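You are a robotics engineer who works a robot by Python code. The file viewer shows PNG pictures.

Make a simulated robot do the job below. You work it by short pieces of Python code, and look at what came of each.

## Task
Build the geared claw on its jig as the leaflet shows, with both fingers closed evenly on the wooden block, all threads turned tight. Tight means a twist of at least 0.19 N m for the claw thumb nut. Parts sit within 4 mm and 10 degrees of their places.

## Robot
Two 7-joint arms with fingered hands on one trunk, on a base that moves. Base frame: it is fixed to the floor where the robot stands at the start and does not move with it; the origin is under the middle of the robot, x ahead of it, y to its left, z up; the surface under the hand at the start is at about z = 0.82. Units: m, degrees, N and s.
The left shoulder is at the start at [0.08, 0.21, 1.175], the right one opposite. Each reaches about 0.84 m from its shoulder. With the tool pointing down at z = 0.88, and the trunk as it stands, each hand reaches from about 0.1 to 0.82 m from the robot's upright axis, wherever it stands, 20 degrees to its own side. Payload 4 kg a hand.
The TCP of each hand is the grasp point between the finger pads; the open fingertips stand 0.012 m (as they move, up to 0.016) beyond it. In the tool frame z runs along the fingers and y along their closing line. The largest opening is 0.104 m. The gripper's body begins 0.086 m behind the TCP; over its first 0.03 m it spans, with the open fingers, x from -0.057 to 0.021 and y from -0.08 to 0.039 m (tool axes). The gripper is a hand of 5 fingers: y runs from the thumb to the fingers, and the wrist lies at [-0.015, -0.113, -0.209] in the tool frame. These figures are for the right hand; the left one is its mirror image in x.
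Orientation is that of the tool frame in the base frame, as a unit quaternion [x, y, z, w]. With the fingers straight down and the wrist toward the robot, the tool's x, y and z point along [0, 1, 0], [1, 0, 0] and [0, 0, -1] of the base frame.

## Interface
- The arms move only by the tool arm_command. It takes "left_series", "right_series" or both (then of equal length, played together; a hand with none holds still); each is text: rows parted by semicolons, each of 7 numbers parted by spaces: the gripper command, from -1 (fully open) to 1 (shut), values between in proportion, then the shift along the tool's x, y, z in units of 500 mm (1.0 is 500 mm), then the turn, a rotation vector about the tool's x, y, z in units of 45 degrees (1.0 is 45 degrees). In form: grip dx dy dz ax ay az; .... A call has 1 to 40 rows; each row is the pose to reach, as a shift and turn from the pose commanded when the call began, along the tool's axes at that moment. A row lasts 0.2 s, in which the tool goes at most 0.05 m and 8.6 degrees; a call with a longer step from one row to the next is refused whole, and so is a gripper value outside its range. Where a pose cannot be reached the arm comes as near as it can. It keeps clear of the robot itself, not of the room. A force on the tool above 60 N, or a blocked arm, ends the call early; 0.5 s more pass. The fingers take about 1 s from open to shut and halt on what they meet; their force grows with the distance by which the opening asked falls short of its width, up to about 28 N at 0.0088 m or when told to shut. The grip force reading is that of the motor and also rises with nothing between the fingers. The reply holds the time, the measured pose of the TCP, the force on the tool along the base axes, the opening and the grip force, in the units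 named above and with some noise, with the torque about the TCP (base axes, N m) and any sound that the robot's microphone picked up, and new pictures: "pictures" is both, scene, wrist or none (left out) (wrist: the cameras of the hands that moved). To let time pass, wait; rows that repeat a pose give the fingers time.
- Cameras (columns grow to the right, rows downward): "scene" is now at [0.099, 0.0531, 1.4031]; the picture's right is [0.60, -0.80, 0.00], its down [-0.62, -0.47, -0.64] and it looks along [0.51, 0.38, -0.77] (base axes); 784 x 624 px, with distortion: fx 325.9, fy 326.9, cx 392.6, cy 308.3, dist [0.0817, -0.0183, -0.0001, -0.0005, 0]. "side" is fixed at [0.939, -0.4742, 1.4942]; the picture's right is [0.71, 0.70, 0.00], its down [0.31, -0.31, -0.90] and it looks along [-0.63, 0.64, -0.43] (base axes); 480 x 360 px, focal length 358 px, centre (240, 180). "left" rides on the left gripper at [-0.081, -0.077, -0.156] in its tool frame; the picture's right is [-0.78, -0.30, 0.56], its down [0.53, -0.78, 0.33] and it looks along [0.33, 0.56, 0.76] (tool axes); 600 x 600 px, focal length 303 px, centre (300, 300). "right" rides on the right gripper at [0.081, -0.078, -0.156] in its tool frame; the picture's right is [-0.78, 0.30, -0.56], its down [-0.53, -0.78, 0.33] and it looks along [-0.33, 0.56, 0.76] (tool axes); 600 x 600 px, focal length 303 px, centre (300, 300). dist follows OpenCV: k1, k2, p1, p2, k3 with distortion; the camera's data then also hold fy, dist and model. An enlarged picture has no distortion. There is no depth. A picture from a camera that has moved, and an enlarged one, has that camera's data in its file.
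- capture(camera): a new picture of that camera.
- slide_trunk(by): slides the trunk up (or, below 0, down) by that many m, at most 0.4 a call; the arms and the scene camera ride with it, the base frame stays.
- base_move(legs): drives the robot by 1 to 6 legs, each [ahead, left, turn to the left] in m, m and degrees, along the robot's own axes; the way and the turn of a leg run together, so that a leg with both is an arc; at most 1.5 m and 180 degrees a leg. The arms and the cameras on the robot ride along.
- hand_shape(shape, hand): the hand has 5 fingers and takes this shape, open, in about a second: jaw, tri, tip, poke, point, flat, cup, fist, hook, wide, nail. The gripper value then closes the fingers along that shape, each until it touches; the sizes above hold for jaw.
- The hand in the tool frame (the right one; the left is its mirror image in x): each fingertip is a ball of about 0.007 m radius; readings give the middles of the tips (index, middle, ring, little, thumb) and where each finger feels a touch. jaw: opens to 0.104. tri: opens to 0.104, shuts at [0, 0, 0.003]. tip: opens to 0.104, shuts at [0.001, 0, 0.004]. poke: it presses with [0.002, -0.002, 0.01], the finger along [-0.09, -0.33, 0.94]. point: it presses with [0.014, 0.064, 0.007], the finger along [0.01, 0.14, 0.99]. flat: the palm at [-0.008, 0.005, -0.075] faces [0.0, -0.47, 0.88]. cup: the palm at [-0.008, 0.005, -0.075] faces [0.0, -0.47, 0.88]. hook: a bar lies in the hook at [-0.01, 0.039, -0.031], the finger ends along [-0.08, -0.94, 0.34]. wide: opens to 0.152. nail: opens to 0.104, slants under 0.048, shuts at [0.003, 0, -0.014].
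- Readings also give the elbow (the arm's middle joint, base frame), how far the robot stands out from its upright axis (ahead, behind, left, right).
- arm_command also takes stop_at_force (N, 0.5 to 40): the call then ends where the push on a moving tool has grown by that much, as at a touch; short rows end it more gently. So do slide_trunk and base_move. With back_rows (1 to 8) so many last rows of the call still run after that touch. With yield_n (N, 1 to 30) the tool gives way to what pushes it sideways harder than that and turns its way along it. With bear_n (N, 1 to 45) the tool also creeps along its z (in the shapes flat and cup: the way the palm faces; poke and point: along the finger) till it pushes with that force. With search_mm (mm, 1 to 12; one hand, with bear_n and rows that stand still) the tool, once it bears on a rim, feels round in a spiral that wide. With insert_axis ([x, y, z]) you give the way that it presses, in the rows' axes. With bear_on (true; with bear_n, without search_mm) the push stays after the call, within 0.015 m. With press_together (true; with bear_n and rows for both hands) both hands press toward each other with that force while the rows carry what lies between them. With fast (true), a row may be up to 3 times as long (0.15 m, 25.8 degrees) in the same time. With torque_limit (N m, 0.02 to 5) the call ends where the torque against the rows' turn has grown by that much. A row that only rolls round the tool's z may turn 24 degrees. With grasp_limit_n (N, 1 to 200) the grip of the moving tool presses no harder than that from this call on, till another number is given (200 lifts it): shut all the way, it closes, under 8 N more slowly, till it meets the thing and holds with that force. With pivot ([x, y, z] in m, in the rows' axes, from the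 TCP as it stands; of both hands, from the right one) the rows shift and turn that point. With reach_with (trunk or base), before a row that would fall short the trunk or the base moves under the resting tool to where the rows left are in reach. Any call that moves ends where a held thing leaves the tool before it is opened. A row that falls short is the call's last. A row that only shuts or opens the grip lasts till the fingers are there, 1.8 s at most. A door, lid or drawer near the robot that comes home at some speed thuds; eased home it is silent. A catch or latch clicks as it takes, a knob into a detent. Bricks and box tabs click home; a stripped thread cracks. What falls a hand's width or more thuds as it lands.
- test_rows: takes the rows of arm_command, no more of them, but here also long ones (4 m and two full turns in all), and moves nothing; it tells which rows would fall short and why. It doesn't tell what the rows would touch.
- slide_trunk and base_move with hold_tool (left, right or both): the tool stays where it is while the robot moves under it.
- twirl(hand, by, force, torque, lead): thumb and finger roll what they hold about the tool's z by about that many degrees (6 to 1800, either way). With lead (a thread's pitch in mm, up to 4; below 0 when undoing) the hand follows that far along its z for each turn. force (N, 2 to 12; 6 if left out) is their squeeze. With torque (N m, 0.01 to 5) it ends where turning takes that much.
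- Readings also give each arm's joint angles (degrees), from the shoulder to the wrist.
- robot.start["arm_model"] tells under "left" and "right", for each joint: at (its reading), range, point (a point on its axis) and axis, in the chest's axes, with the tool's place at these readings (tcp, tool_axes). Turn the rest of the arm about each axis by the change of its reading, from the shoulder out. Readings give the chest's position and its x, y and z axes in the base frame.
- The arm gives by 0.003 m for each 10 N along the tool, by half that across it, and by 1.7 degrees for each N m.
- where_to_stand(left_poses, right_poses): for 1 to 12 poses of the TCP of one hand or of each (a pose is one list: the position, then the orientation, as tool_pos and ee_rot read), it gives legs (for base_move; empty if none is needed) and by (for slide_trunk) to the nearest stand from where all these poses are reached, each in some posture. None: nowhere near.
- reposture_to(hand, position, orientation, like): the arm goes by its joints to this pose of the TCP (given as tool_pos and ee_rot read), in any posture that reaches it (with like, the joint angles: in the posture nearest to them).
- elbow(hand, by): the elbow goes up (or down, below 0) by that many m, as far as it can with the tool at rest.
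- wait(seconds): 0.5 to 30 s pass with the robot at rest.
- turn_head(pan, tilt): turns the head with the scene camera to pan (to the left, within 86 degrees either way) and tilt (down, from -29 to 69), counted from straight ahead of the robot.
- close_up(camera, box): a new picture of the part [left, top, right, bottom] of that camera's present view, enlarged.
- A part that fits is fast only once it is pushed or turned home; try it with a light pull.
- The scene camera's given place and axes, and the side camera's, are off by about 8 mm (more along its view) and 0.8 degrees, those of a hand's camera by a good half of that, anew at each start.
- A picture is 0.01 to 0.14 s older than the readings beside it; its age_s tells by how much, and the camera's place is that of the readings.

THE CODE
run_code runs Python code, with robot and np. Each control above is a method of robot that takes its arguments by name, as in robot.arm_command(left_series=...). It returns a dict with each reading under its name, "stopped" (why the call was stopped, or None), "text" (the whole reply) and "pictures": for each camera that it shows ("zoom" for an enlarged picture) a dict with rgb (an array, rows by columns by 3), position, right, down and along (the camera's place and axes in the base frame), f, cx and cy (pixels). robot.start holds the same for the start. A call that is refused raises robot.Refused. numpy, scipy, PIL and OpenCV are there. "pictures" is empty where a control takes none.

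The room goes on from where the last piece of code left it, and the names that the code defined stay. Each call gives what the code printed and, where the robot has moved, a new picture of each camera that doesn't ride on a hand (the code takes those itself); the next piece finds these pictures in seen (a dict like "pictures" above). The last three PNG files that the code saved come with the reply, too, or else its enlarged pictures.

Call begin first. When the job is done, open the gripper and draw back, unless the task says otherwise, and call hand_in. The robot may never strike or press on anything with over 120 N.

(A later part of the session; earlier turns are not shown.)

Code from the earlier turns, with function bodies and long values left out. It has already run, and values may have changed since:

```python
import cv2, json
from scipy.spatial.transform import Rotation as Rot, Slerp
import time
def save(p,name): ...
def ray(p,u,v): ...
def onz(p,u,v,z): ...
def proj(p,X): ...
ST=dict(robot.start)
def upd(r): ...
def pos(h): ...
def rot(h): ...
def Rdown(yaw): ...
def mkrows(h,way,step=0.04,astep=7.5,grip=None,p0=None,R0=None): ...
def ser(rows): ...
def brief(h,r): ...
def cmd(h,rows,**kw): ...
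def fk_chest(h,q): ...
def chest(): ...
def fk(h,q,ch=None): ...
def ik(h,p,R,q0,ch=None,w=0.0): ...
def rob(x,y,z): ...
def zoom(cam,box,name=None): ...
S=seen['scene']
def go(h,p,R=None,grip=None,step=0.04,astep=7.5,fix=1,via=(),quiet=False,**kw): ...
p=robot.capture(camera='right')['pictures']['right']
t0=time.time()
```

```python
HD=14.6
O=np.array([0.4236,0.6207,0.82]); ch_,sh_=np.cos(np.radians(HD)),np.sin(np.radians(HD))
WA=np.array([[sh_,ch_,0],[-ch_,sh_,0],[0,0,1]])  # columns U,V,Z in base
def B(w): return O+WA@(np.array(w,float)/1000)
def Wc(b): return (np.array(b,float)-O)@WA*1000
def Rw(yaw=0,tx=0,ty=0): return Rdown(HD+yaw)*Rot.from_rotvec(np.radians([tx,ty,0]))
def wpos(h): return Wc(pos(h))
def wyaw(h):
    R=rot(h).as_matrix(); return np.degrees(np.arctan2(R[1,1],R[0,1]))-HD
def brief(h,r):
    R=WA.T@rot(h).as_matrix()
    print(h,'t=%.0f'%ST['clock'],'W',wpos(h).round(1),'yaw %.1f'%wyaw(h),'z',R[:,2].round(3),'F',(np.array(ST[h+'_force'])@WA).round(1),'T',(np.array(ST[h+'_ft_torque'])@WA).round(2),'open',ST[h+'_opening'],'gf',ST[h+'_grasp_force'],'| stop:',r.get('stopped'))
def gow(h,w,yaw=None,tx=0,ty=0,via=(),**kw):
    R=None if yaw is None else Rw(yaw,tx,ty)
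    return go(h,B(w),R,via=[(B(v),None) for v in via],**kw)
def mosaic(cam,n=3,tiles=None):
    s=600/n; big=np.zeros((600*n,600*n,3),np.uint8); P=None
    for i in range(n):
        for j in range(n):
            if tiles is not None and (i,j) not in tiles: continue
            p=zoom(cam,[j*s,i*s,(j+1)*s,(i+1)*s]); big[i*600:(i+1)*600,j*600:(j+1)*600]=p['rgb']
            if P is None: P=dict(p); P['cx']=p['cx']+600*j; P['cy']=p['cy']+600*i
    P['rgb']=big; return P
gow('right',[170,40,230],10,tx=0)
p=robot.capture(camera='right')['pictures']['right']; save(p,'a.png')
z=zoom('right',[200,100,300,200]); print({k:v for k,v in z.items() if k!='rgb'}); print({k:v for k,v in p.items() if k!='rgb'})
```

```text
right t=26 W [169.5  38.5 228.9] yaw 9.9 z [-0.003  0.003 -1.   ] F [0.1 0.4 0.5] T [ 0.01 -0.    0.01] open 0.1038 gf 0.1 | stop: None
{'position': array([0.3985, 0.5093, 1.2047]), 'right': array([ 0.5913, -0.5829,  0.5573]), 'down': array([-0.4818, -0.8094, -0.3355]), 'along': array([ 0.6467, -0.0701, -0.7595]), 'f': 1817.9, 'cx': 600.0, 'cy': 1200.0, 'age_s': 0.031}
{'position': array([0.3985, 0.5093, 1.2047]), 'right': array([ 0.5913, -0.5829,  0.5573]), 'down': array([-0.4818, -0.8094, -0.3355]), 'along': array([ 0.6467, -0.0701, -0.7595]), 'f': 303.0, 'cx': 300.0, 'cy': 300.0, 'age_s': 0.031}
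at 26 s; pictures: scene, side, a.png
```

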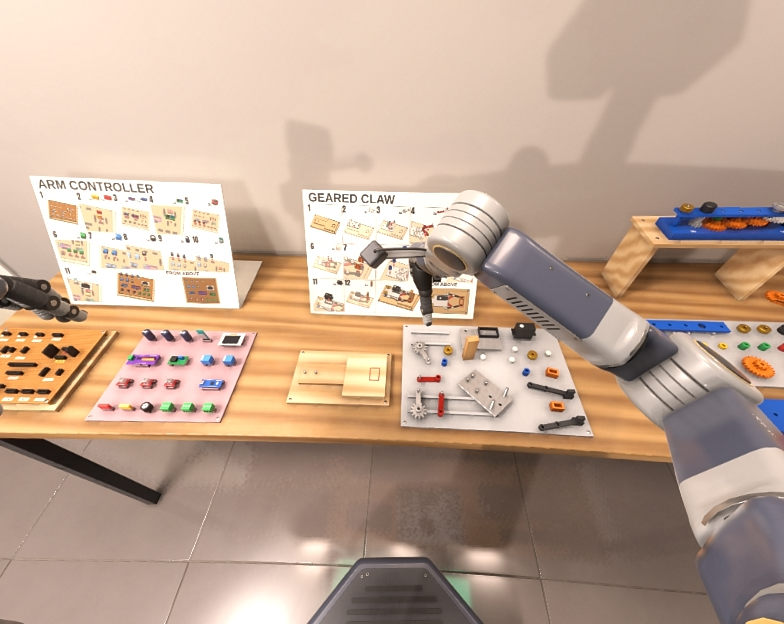

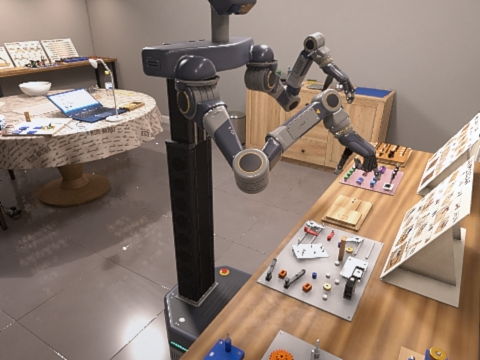

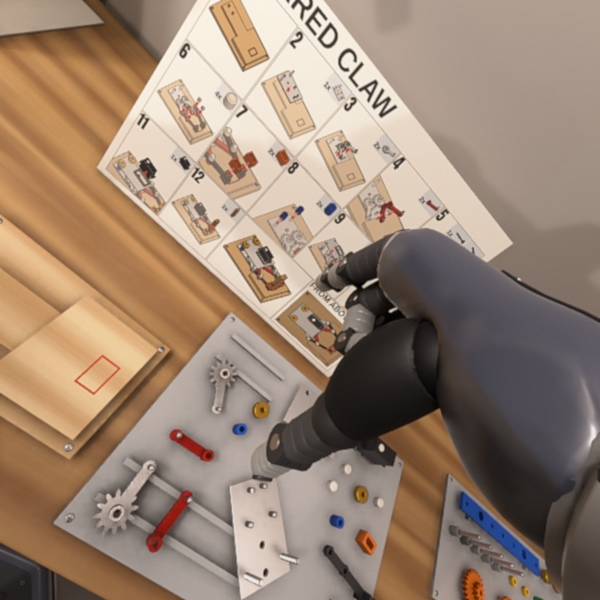

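```python
gow('right',[290,70,170],25)
M1=mosaic('right',5,[(i,j) for i in range(3) for j in range(5)])
save(cv2.resize(M1['rgb'][:1800],(1500,900),interpolation=cv2.INTER_AREA),'a.png')
```

```text
right t=29 W [289.6  71.4 171.2] yaw 25.4 z [-0.004 -0.005 -1.   ] F [-0.2 -0.5 -0.1] T [-0.04 -0.02 -0.04] open 0.1038 gf 0.0 | stop: None
at 29 s; pictures: scene, side, a.png
```

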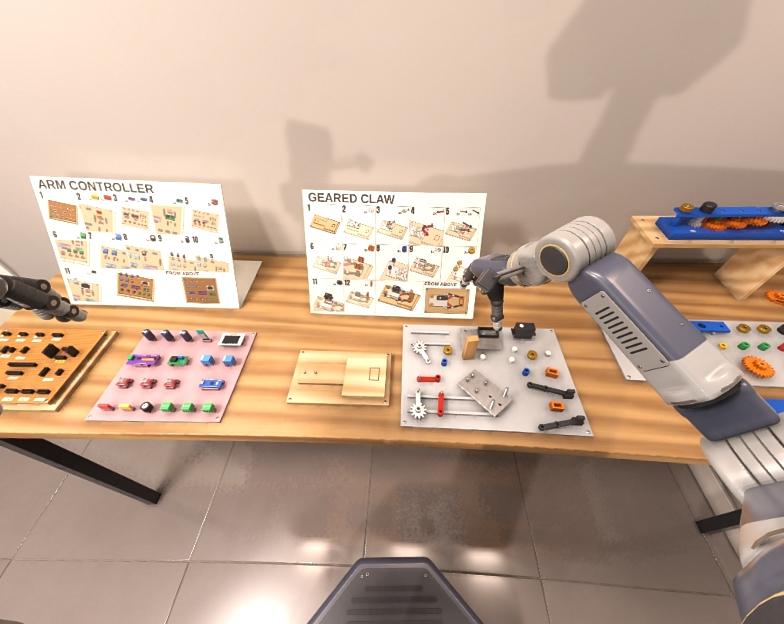

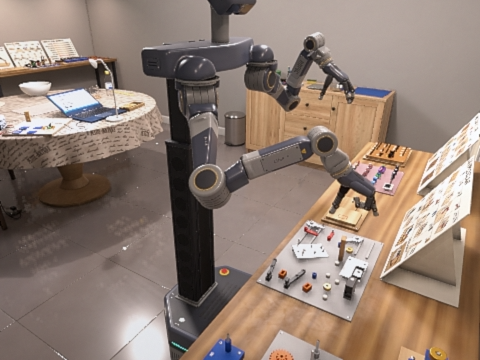

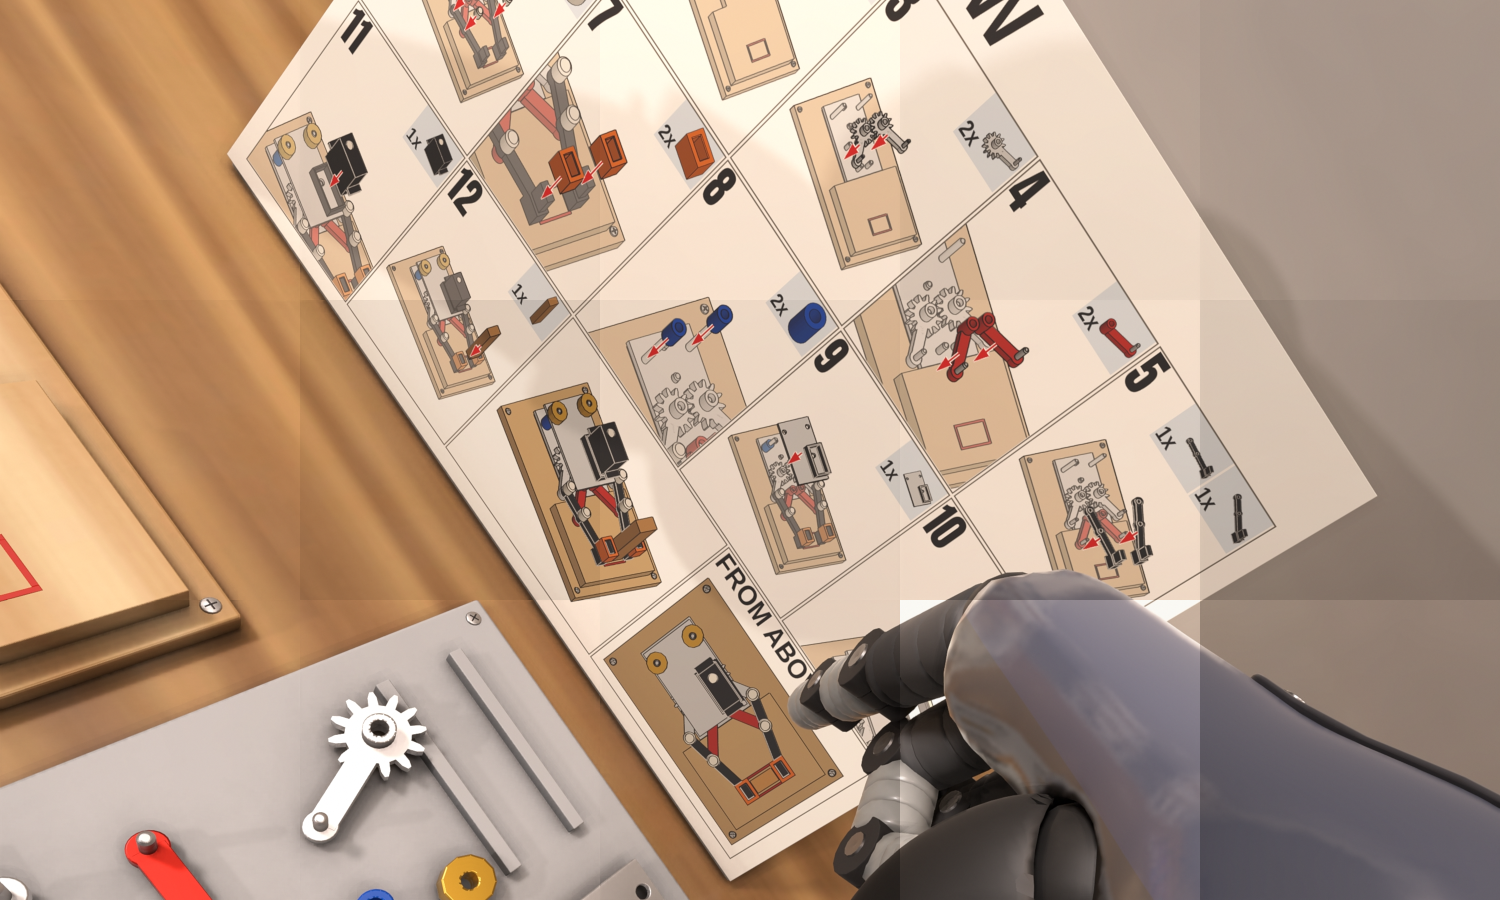

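```python
src=np.float32([[716,-554],[1377,495],[730,880],[228,152]])*2
Wd,Hh=3000,2120
H=cv2.getPerspectiveTransform(src,np.float32([[0,0],[Wd,0],[Wd,Hh],[0,Hh]]))
LF=cv2.warpPerspective(M1['rgb'],H,(Wd,Hh),flags=cv2.INTER_CUBIC)
save(LF[250:900,1180:2980],'a.png')
save(cv2.resize(LF[1480:2100,2050:2980],None,fx=1.6,fy=1.6,interpolation=cv2.INTER_CUBIC),'b.png')
save(LF[850:2100,550:2400],'c.png')
```

```text
at 29 s; pictures: a.png, b.png, c.png
```

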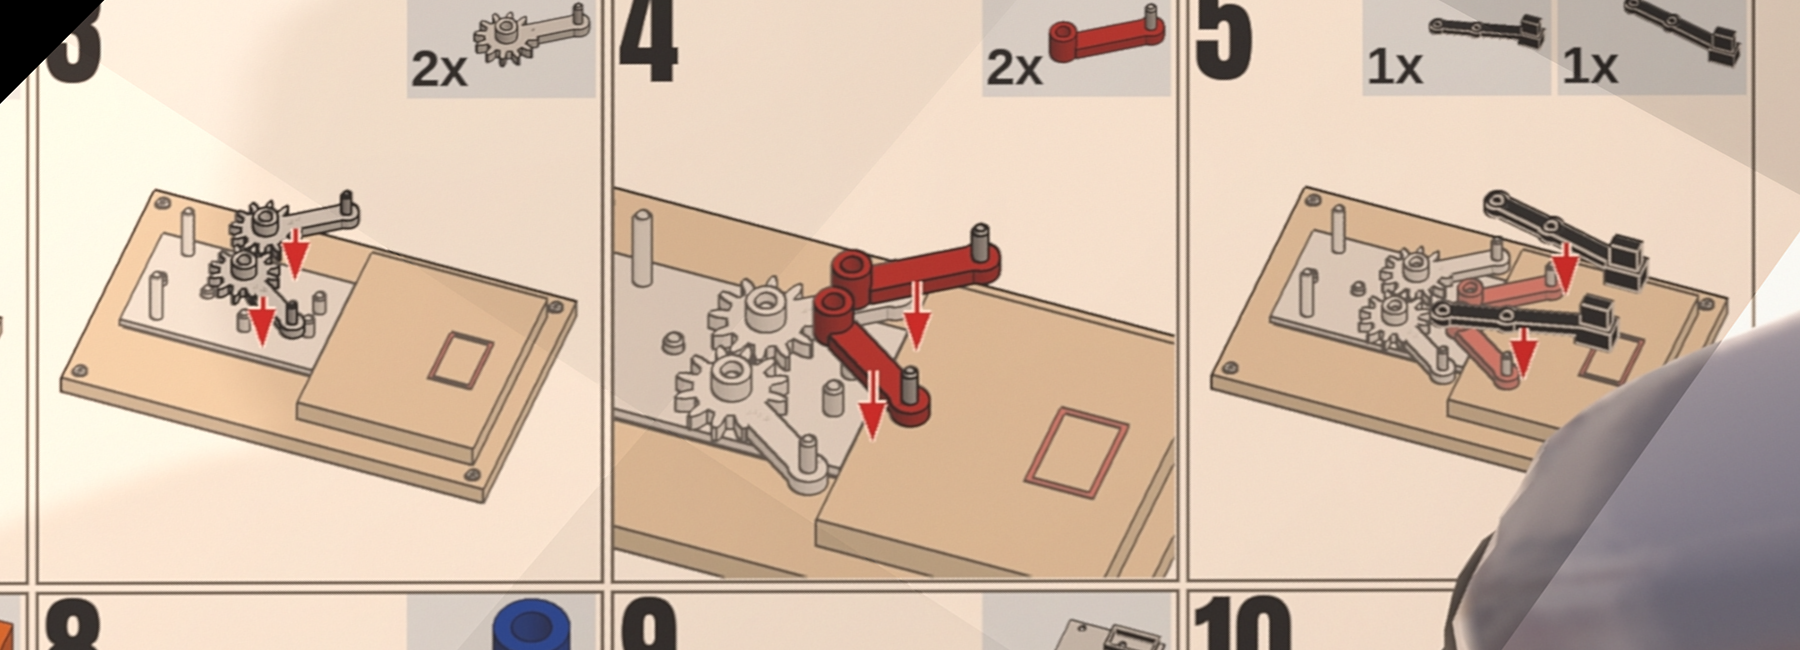

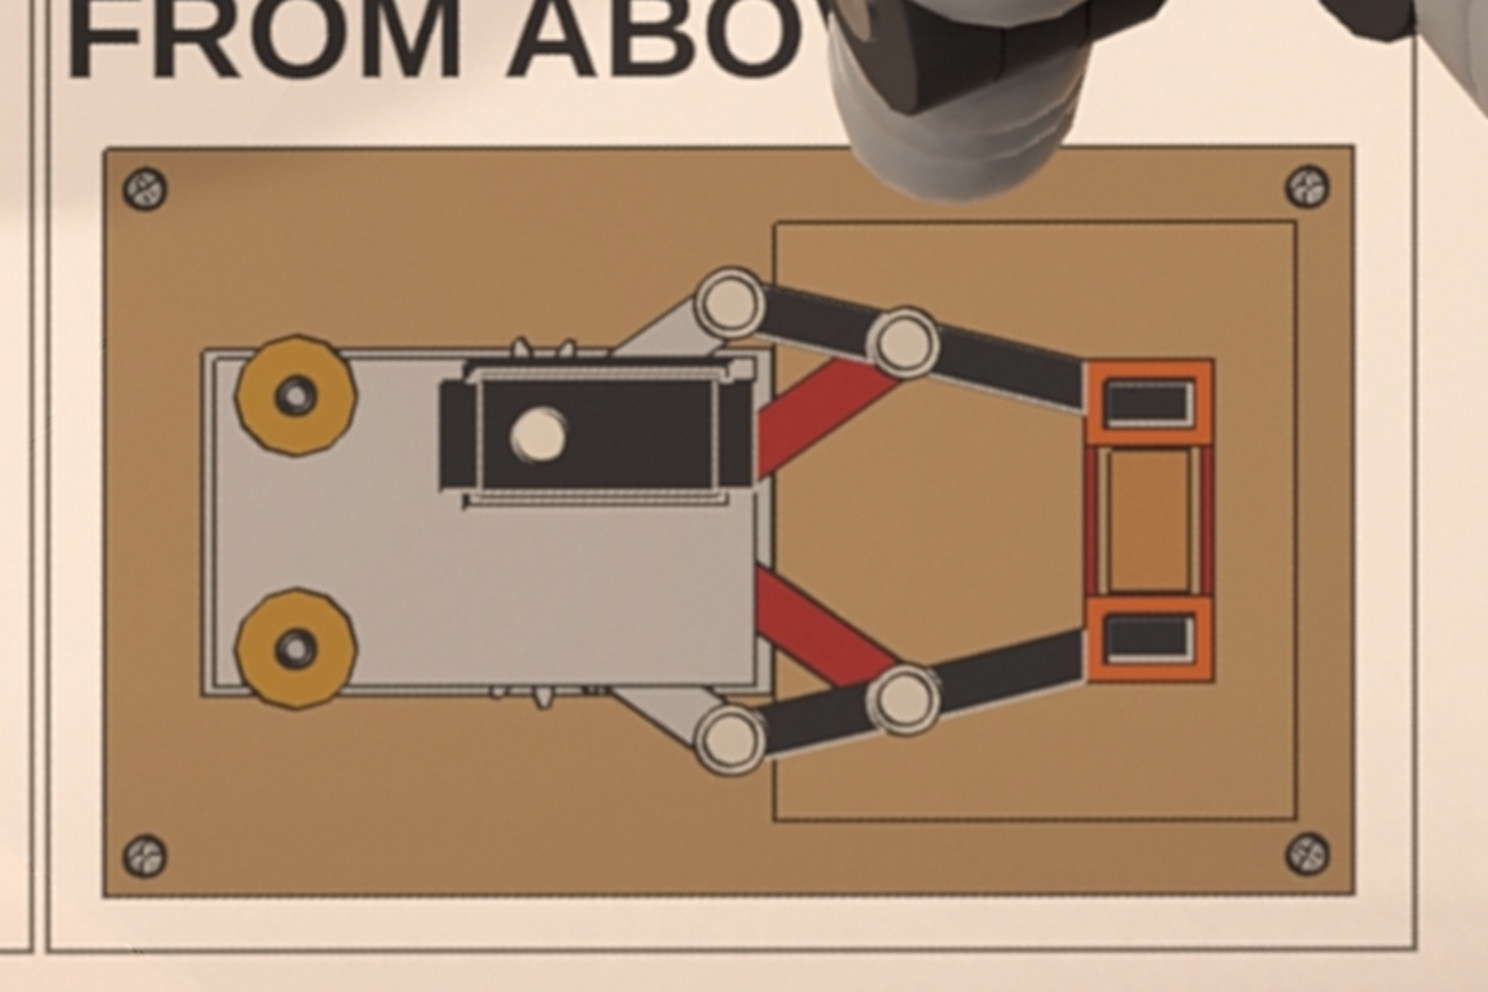

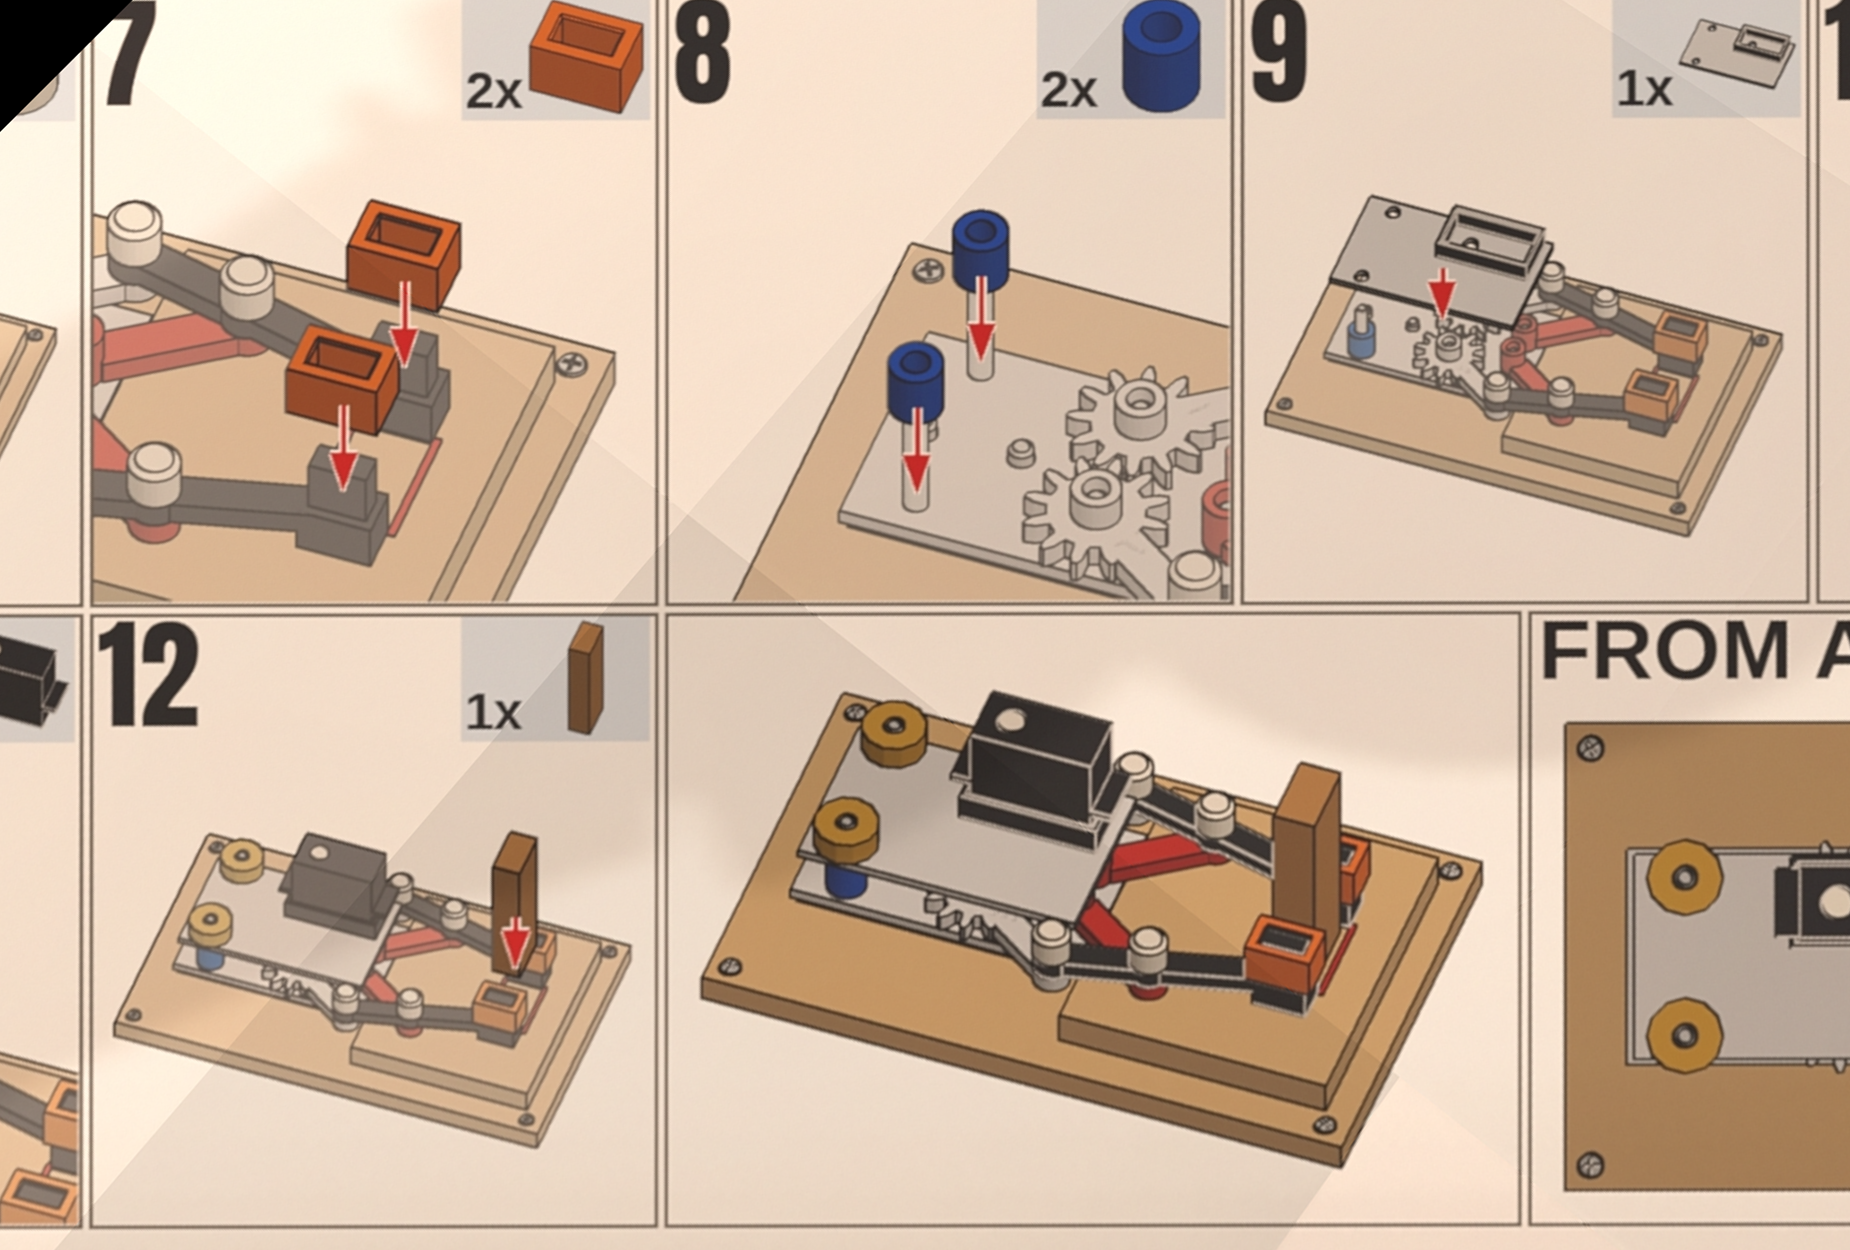

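```python
S=robot.capture(camera='scene')['pictures']['scene']
SCR0={}
for n,uv,z in [('jTL',(301.7,352.5),8),('jTR',(387.5,355.3),8),('jBR',(385,400),8),('jBL',(290.5,397.5),8),('mTL',(406,327),3),('mTR',(551,331),3),('mBR',(587,431),3),('mBL',(404.3,424),3)]:
    SCR0[n]=Wc(onz(S,*uv,0.82+z/1000)); print(n,SCR0[n].round(1))
HANDMASK=np.array([[245,490],[250,430],[320,380],[335,310],[312,290],[320,260],[390,225],[450,225],[600,300],[600,600],[535,600],[480,490],[420,420],[320,470]],np.float32)
def visible(uv,h='right',m=12):
    u,v=uv
    if not(m<u<600-m and m<v<600-m): return False
    if h=='left': u=600-u
    return cv2.pointPolygonTest(HANDMASK,(float(u),float(v)),True)<-m
def zoomat(cam,p,X,half=50):
    u,v=proj(p,X); Wd,Hh=p['rgb'].shape[1],p['rgb'].shape[0]
    u=np.clip(u,half,Wd-half); v=np.clip(v,half,Hh-half)
    u,v=round(u),round(v)
    return zoom(cam,[u-half,v-half,u+half,v+half])
VIEWS=[]
def calview(h,w,yaw,tx=0,ty=0):
    gow(h,w,yaw,tx,ty,fix=0); upd(robot.wait(seconds=0.6))
    p=robot.capture(camera=h)['pictures'][h]
    v=dict(h=h,full=p,z={},pos=pos(h),rot=rot(h),q=ST[h+'_joint angles'])
    for n,X in SCR0.items():
        d=(B(X)-p['position'])@p['along']
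        if d>0.05 and visible(proj(p,B(X)),h): v['z'][n]=zoomat(h,p,B(X))
    print('   ',list(v['z']))
    VIEWS.append(v)
t0=time.time()
calview('right',[200,0,170],0)
calview('right',[110,0,130],30)
calview('right',[60,-20,120],-10)
calview('right',[130,-60,130],-40)
print(time.time()-t0)
def topv(p,c,z,size=40,ppm=10,sy=None):
    # orthographic top view of the plane at height z (W mm), centre c
    sy=size if sy is None else sy
    nx,ny=int(size*ppm),int(sy*ppm)
    cs=[(0,0),(nx,0),(nx,ny),(0,ny)]
    srcp=np.float32([proj(p,B([c[0]+(a-nx/2)/ppm,c[1]-(b-ny/2)/ppm,z])) for a,b in cs])
    H=cv2.getPerspectiveTransform(np.float32(cs)-0.5,srcp-0.5)
    return cv2.warpPerspective(p['rgb'],H,(nx,ny),flags=cv2.INTER_CUBIC|cv2.WARP_INVERSE_MAP)
def sheet(ims,ncol,labels=None):
    h=max(i.shape[0] for i in ims); w=max(i.shape[1] for i in ims); nr=-(-len(ims)//ncol)
    out=np.zeros((nr*h,ncol*w,3),np.uint8)
    for k,i in enumerate(ims):
        y,x=(k//ncol)*h,(k%ncol)*w; out[y:y+i.shape[0],x:x+i.shape[1]]=i
        if labels: cv2.putText(out,str(labels[k]),(x+3,y+14),cv2.FONT_HERSHEY_SIMPLEX,0.5,(0,255,0),1)
    return out
ims=[];lb=[]
for i,v in enumerate(VIEWS):
    for n,p in v['z'].items(): ims.append(topv(p,SCR0[n],SCR0[n][2],40,6)); lb.append('%d %s'%(i,n))
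save(sheet(ims,6,lb),'a.png')
```

```text
jTL [-104.1   56.6    8. ]
jTR [101.9  54.8   8. ]
jBR [101.6 -58.9   8. ]
jBL [-101.9  -58.6    8. ]
mTL [145.8 146.7   3. ]
mTR [511.8 147.3   3. ]
mBR [ 507.2 -103.6    3. ]
mBL [ 143.7 -107.2    3. ]
right t=30 W [200.   -0.3 168.5] yaw -0.4 z [ 0.002  0.007 -1.   ] F [-0.5 -0.7  1.2] T [ 0.02 -0.03  0.01] open 0.1038 gf 0.2 | stop: None
    ['jTR', 'jBR', 'mTL', 'mBR', 'mBL']
right t=33 W [111.7  -1.  130.8] yaw 30.2 z [ 0.003 -0.002 -1.   ] F [ 0.2  0.3 -0.2] T [0.01 0.02 0.01] open 0.1038 gf 0.1 | stop: None
    ['jTL', 'jTR', 'jBR', 'jBL', 'mTR', 'mBL']
right t=35 W [ 58.8 -20.7 120.6] yaw -10.3 z [-0.003 -0.002 -1.   ] F [-0.   1.1  0.4] T [-0.02  0.03  0.  ] open 0.1038 gf 0.1 | stop: None
    ['jTL', 'jTR', 'mBL']
right t=37 W [130.9 -59.3 130.6] yaw -40.1 z [-0.001  0.002 -1.   ] F [-0.8  0.2  0.2] T [ 0.04 -0.02  0.03] open 0.1038 gf 0.1 | stop: None
    ['jTR', 'jBR', 'mTL']
46.077208518981934
at 37 s; pictures: scene, side, a.png
```

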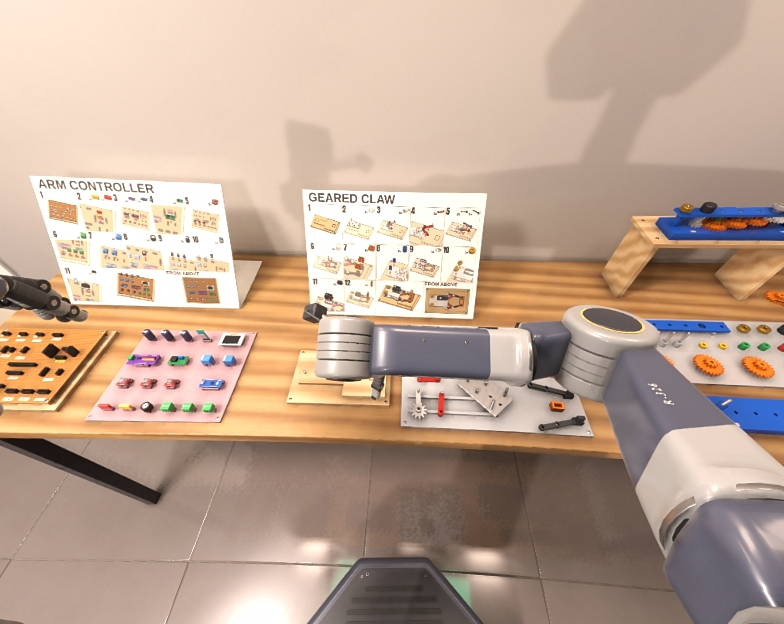

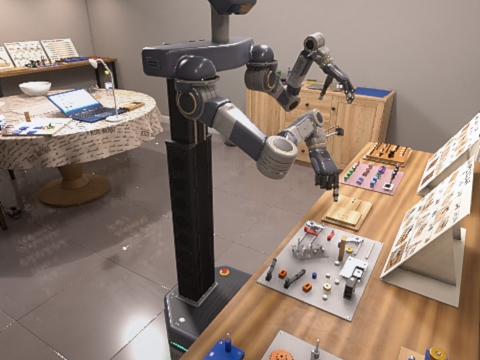

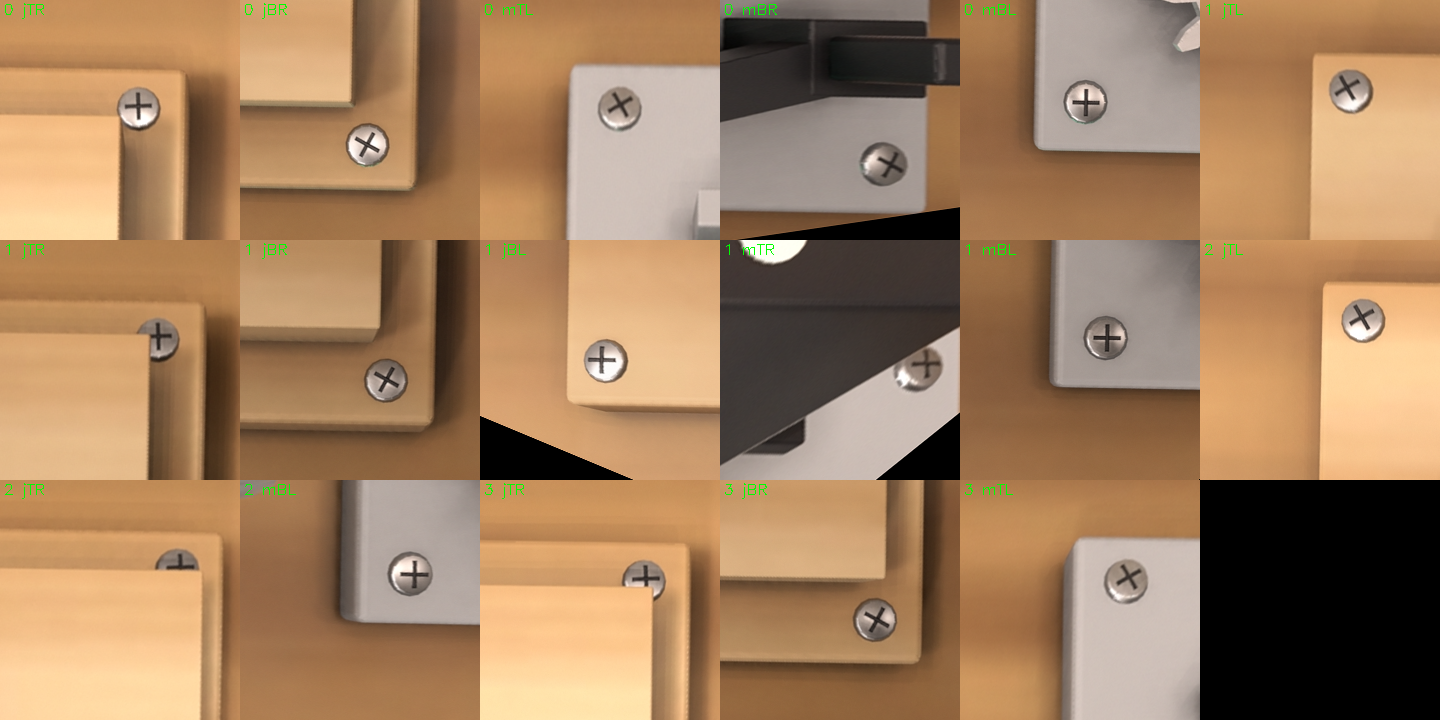

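```python
t0=time.time()
calview('right',[60,-20,130],20,tx=15)
calview('right',[20,20,100],60)
calview('right',[20,-30,120],90)
calview('right',[100,0,150],50,ty=18)
calview('right',[200,40,150],75,tx=-12)
calview('right',[300,-20,160],30,ty=-15)
print(time.time()-t0, ST['right_joint angles'], ST['right_elbow'])
```

```text
right t=40 W [ 59.8 -19.7 130.3] yaw 19.7 z [ 0.088 -0.242 -0.966] F [0.3 0.  0.6] T [-0.03 -0.01 -0.02] open 0.1038 gf 0.0 | stop: None
    ['jTL', 'jTR', 'jBR', 'jBL', 'mBL']
right t=42 W [17.8 20.  97.9] yaw 59.9 z [ 0.001 -0.003 -1.   ] F [ 0.1 -0.5  0.3] T [-0.02  0.03  0.  ] open 0.1038 gf 0.1 | stop: None
    ['jTL', 'jBR', 'jBL', 'mTL']
right t=44 W [ 22.2 -32.2 122. ] yaw 90.6 z [ 0.     0.002 -1.   ] F [0.1 0.2 0. ] T [ 0.02 -0.01 -0.03] open 0.1038 gf 0.0 | stop: None
    ['jTR', 'jBR', 'jBL', 'mBL']
right t=46 W [ 99.1   0.7 149.7] yaw 50.0 z [-0.198 -0.242 -0.95 ] F [-0.8 -0.3  0.2] T [-0.01 -0.02  0.01] open 0.1038 gf 0.1 | stop: None
    ['jTL', 'jBR', 'jBL', 'mBL']
right t=48 W [201.   39.7 149.8] yaw 75.1 z [-0.201  0.059 -0.978] F [-0.2  0.4 -1. ] T [ 0.01 -0.01  0.01] open 0.1038 gf 0.0 | stop: None
    ['jTL', 'jTR', 'jBR', 'jBL', 'mTL', 'mBL']
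right t=51 W [300.  -20.3 158.4] yaw 29.8 z [ 0.218  0.128 -0.968] F [ 0.3  0.2 -0.5] T [ 0.01 -0.    0.01] open 0.1038 gf 0.1 | stop: None
    ['jTR', 'jBR', 'mTL']
62.74102187156677 [59.2, 66.7, -92.2, 116.0, 38.9, -71.0, 25.4] [0.2961, -0.018, 1.1343]
at 51 s; pictures: scene, side, 141_zoom.png, 142_zoom.png, 143_zoom.png
```

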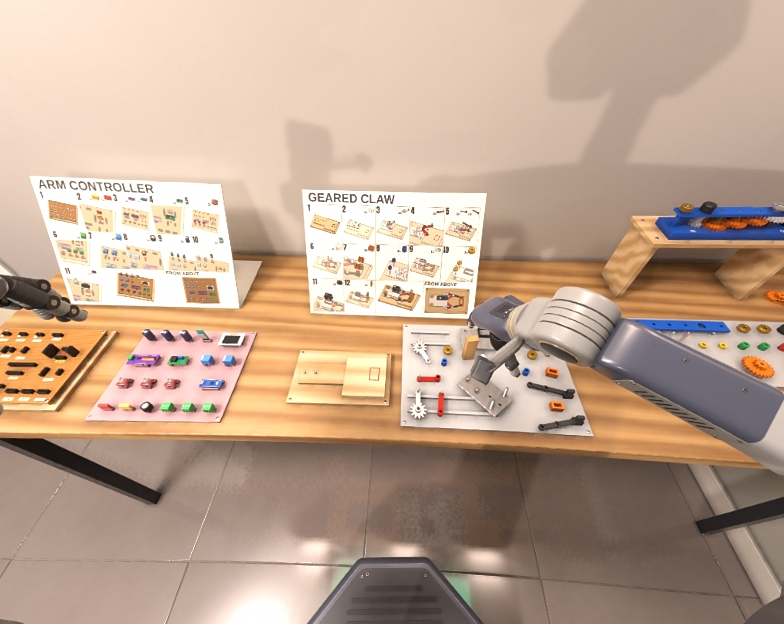

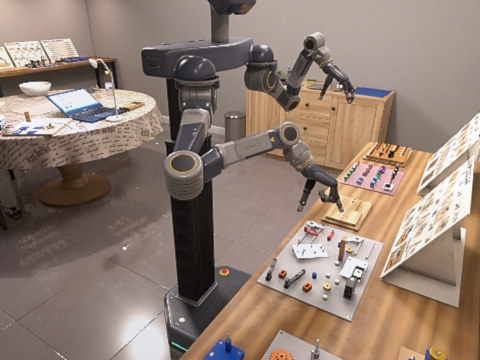

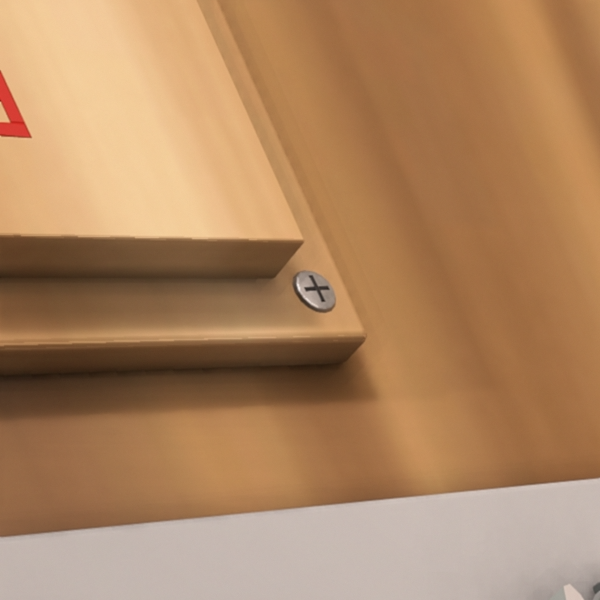

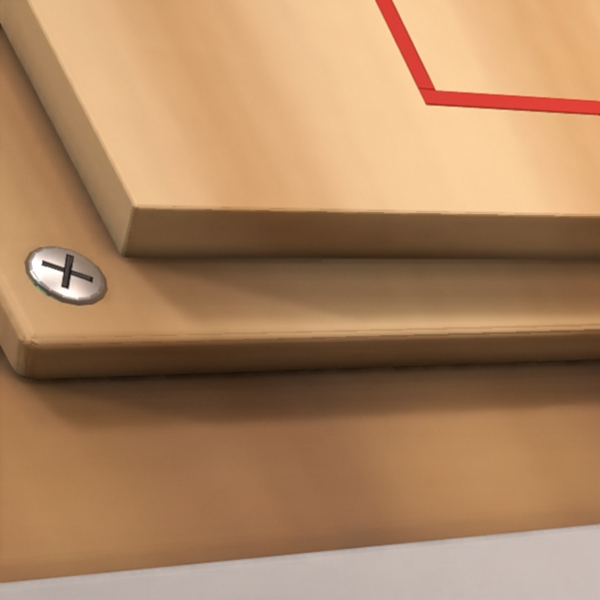

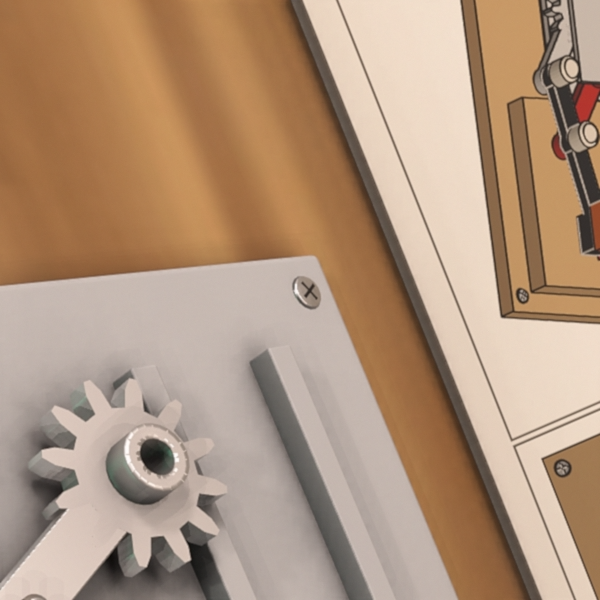

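```python
t0=time.time()
calview('right',[450,0,160],20)
calview('right',[480,60,140],-10)
calview('right',[420,-40,140],65)
calview('right',[330,0,200],-5,tx=10)
print(time.time()-t0, ST['right_joint angles'], ST['right_elbow'])
def crossT(ang,ppm=10,L=2.3,w=0.36,R=2.9):
    n=int(R*ppm); s=4
    y,x=(np.mgrid[0:(2*n+1)*s,0:(2*n+1)*s]+0.5)/s/ppm-(n+0.5)/ppm
    a=np.radians(ang); xr=x*np.cos(a)+y*np.sin(a); yr=-x*np.sin(a)+y*np.cos(a)
    m=((abs(xr)<L)&(abs(yr)<w))|((abs(yr)<L)&(abs(xr)<w))
    T=cv2.resize(m.astype(np.float32),(2*n+1,2*n+1),interpolation=cv2.INTER_AREA)
    return cv2.GaussianBlur(T,(0,0),1.0)
CT=[crossT(a) for a in range(0,90,5)]
def subpix(M):
    y,x=np.unravel_index(np.argmax(M),M.shape)
    if 0<x<M.shape[1]-1 and 0<y<M.shape[0]-1:
        dx=(M[y,x-1]-M[y,x+1])/(2*(M[y,x-1]-2*M[y,x]+M[y,x+1])); dy=(M[y-1,x]-M[y+1,x])/(2*(M[y-1,x]-2*M[y,x]+M[y+1,x]))
        return x+dx,y+dy,M[y,x]
    return x,y,M[y,x]
def findcross(p,X,size=36):
    im=topv(p,X,X[2],size,10); g=cv2.cvtColor(im,cv2.COLOR_RGB2GRAY)
    bh=cv2.morphologyEx(g,cv2.MORPH_BLACKHAT,cv2.getStructuringElement(cv2.MORPH_ELLIPSE,(17,17))).astype(np.float32)
    cl=cv2.morphologyEx(g,cv2.MORPH_CLOSE,cv2.getStructuringElement(cv2.MORPH_ELLIPSE,(17,17))).astype(np.float32)
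    bh=bh/(cl+10)+np.random.default_rng(0).normal(0,0.01,bh.shape).astype(np.float32)
    best=max((subpix(cv2.matchTemplate(bh,T,cv2.TM_CCOEFF_NORMED)) for T in CT),key=lambda b:b[2])
    n=(CT[0].shape[0])/2
    w=np.array([X[0]+(best[0]+n)/10-size/2,X[1]-(best[1]+n)/10+size/2,X[2]])
    return proj(p,B(w)),w,best[2]
OBS=[]
for i,v in enumerate(VIEWS):
    for n,p in v['z'].items():
        uv,w,sc=findcross(p,SCR0[n]); print(i,n,w.round(1),'%.2f'%sc)
        if sc>0.75: OBS.append((i,n,np.array([(uv[0]-p['cx'])/p['f'],(uv[1]-p['cy'])/p['f']]),p))
```

```text
right t=53 W [452.2   1.1 161.9] yaw 19.6 z [ 0.001 -0.001 -1.   ] F [ 0.1  0.2 -0.4] T [ 0.   -0.03 -0.04] open 0.1038 gf 0.0 | stop: None
    ['jTR', 'mTL', 'mBR']
right t=55 W [480.1  60.2 140.9] yaw -9.8 z [-0.002  0.003 -1.   ] F [ 1.1 -0.2  0.2] T [ 0.03 -0.01 -0.01] open 0.1038 gf 0.0 | stop: None
    ['mTR']
right t=58 W [419.1 -39.  139.2] yaw 64.8 z [ 0.002  0.006 -1.   ] F [-0.5  0.3  0. ] T [-0.03  0.02  0.01] open 0.1038 gf 0.0 | stop: None
    ['jTL', 'jTR', 'jBR', 'jBL', 'mTL', 'mTR', 'mBR', 'mBL']
right t=62 W [329.3  -0.6 197.6] yaw -5.0 z [-0.016 -0.175 -0.985] F [-0.6  0.4  0.8] T [-0.01  0.01  0.02] open 0.1038 gf 0.0 | stop: None
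    ['jTR', 'mTL', 'mBR']
45.07014346122742 [53.5, 80.5, -84.7, 104.2, 59.6, -82.3, 56.6] [0.3311, -0.0056, 1.2027]
0 jTR [104.9  57.2   8. ] 0.89
0 jBR [102.8 -63.    8. ] 0.83
0 mTL [149.2 149.3   3. ] 0.93
0 mBR [ 515.7 -111.     3. ] 0.92
0 mBL [ 144.7 -104.3    3. ] 0.84
1 jTL [-99.6  62.    8. ] 0.93
1 jTR [108.3  58.9   8. ] 0.84
1 jBR [106.  -62.2   8. ] 0.86
1 jBL [-101.7  -58.5    8. ] 0.86
1 mTR [526.2 146.7   3. ] 0.94
1 mBL [ 148.2 -103.5    3. ] 0.88
2 jTL [-97.2  63.7   8. ] 0.92
2 jTR [111.9  60.3   8. ] 0.81
2 mBL [ 152.8 -103.     3. ] 0.87
3 jTR [109.5  58.4   8. ] 0.83
3 jBR [107.8 -62.2   8. ] 0.85
3 mTL [154.  150.6   3. ] 0.95
4 jTL [-99.5  65.    8. ] 0.91
4 jTR [109.4  61.9   8. ] 0.83
4 jBR [107.3 -59.5   8. ] 0.86
4 jBL [-101.5  -56.     8. ] 0.79
4 mBL [ 149.9 -101.1    3. ] 0.90
5 jTL [-99.6  63.3   8. ] 0.95
5 jBR [109.3 -62.1   8. ] 0.89
5 jBL [-101.1  -58.9    8. ] 0.84
5 mTL [156.8 155.3   3. ] 0.95
6 jTR [108.9  61.1   8. ] 0.93
6 jBR [106.9 -60.7   8. ] 0.88
6 jBL [-102.3  -57.2    8. ] 0.88
6 mBL [ 149.2 -102.2    3. ] 0.84
7 jTL [-100.3   63.5    8. ] 0.91
7 jBR [105.4 -60.9   8. ] 0.84
7 jBL [-102.1  -57.2    8. ] 0.81
7 mBL [ 147.5 -102.4    3. ] 0.85
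8 jTL [-105.8   61.4    8. ] 0.86
8 jTR [102.5  57.6   8. ] 0.94
8 jBR [100.5 -63.7   8. ] 0.89
8 jBL [-107.3  -59.6    8. ] 0.83
8 mTL [146.5 150.8   3. ] 0.96
8 mBL [ 142.1 -105.3    3. ] 0.87
9 jTR [100.1  58.6   8. ] 0.94
9 jBR [ 98.2 -61.6   8. ] 0.88
9 mTL [143.8 151.4   3. ] 0.94
10 jTR [95.1 57.2  8. ] 0.93
10 mTL [138.2 149.5   3. ] 0.96
10 mBR [ 502.3 -110.3    3. ] 0.81
11 mTR [507.2 140.1   3. ] 0.92
12 jTL [-112.1   63.4    8. ] 0.83
12 jTR [94.2 60.4  8. ] 0.88
12 jBR [ 92.9 -60.3   8. ] 0.85
12 jBL [-113.  -57.    8.] 0.83
12 mTL [136.9 153.6   3. ] 0.94
12 mTR [506.7 148.7   3. ] 0.94
12 mBR [ 502.1 -107.4    3. ] 0.82
12 mBL [ 133.8 -101.3    3. ] 0.89
13 jTR [103.1  56.1   8. ] 0.88
13 mTL [146.5 147.6   3. ] 0.91
13 mBR [ 510.4 -110.4    3. ] 0.89
at 62 s; pictures: scene, side, 173_zoom.png, 174_zoom.png, 175_zoom.png
```

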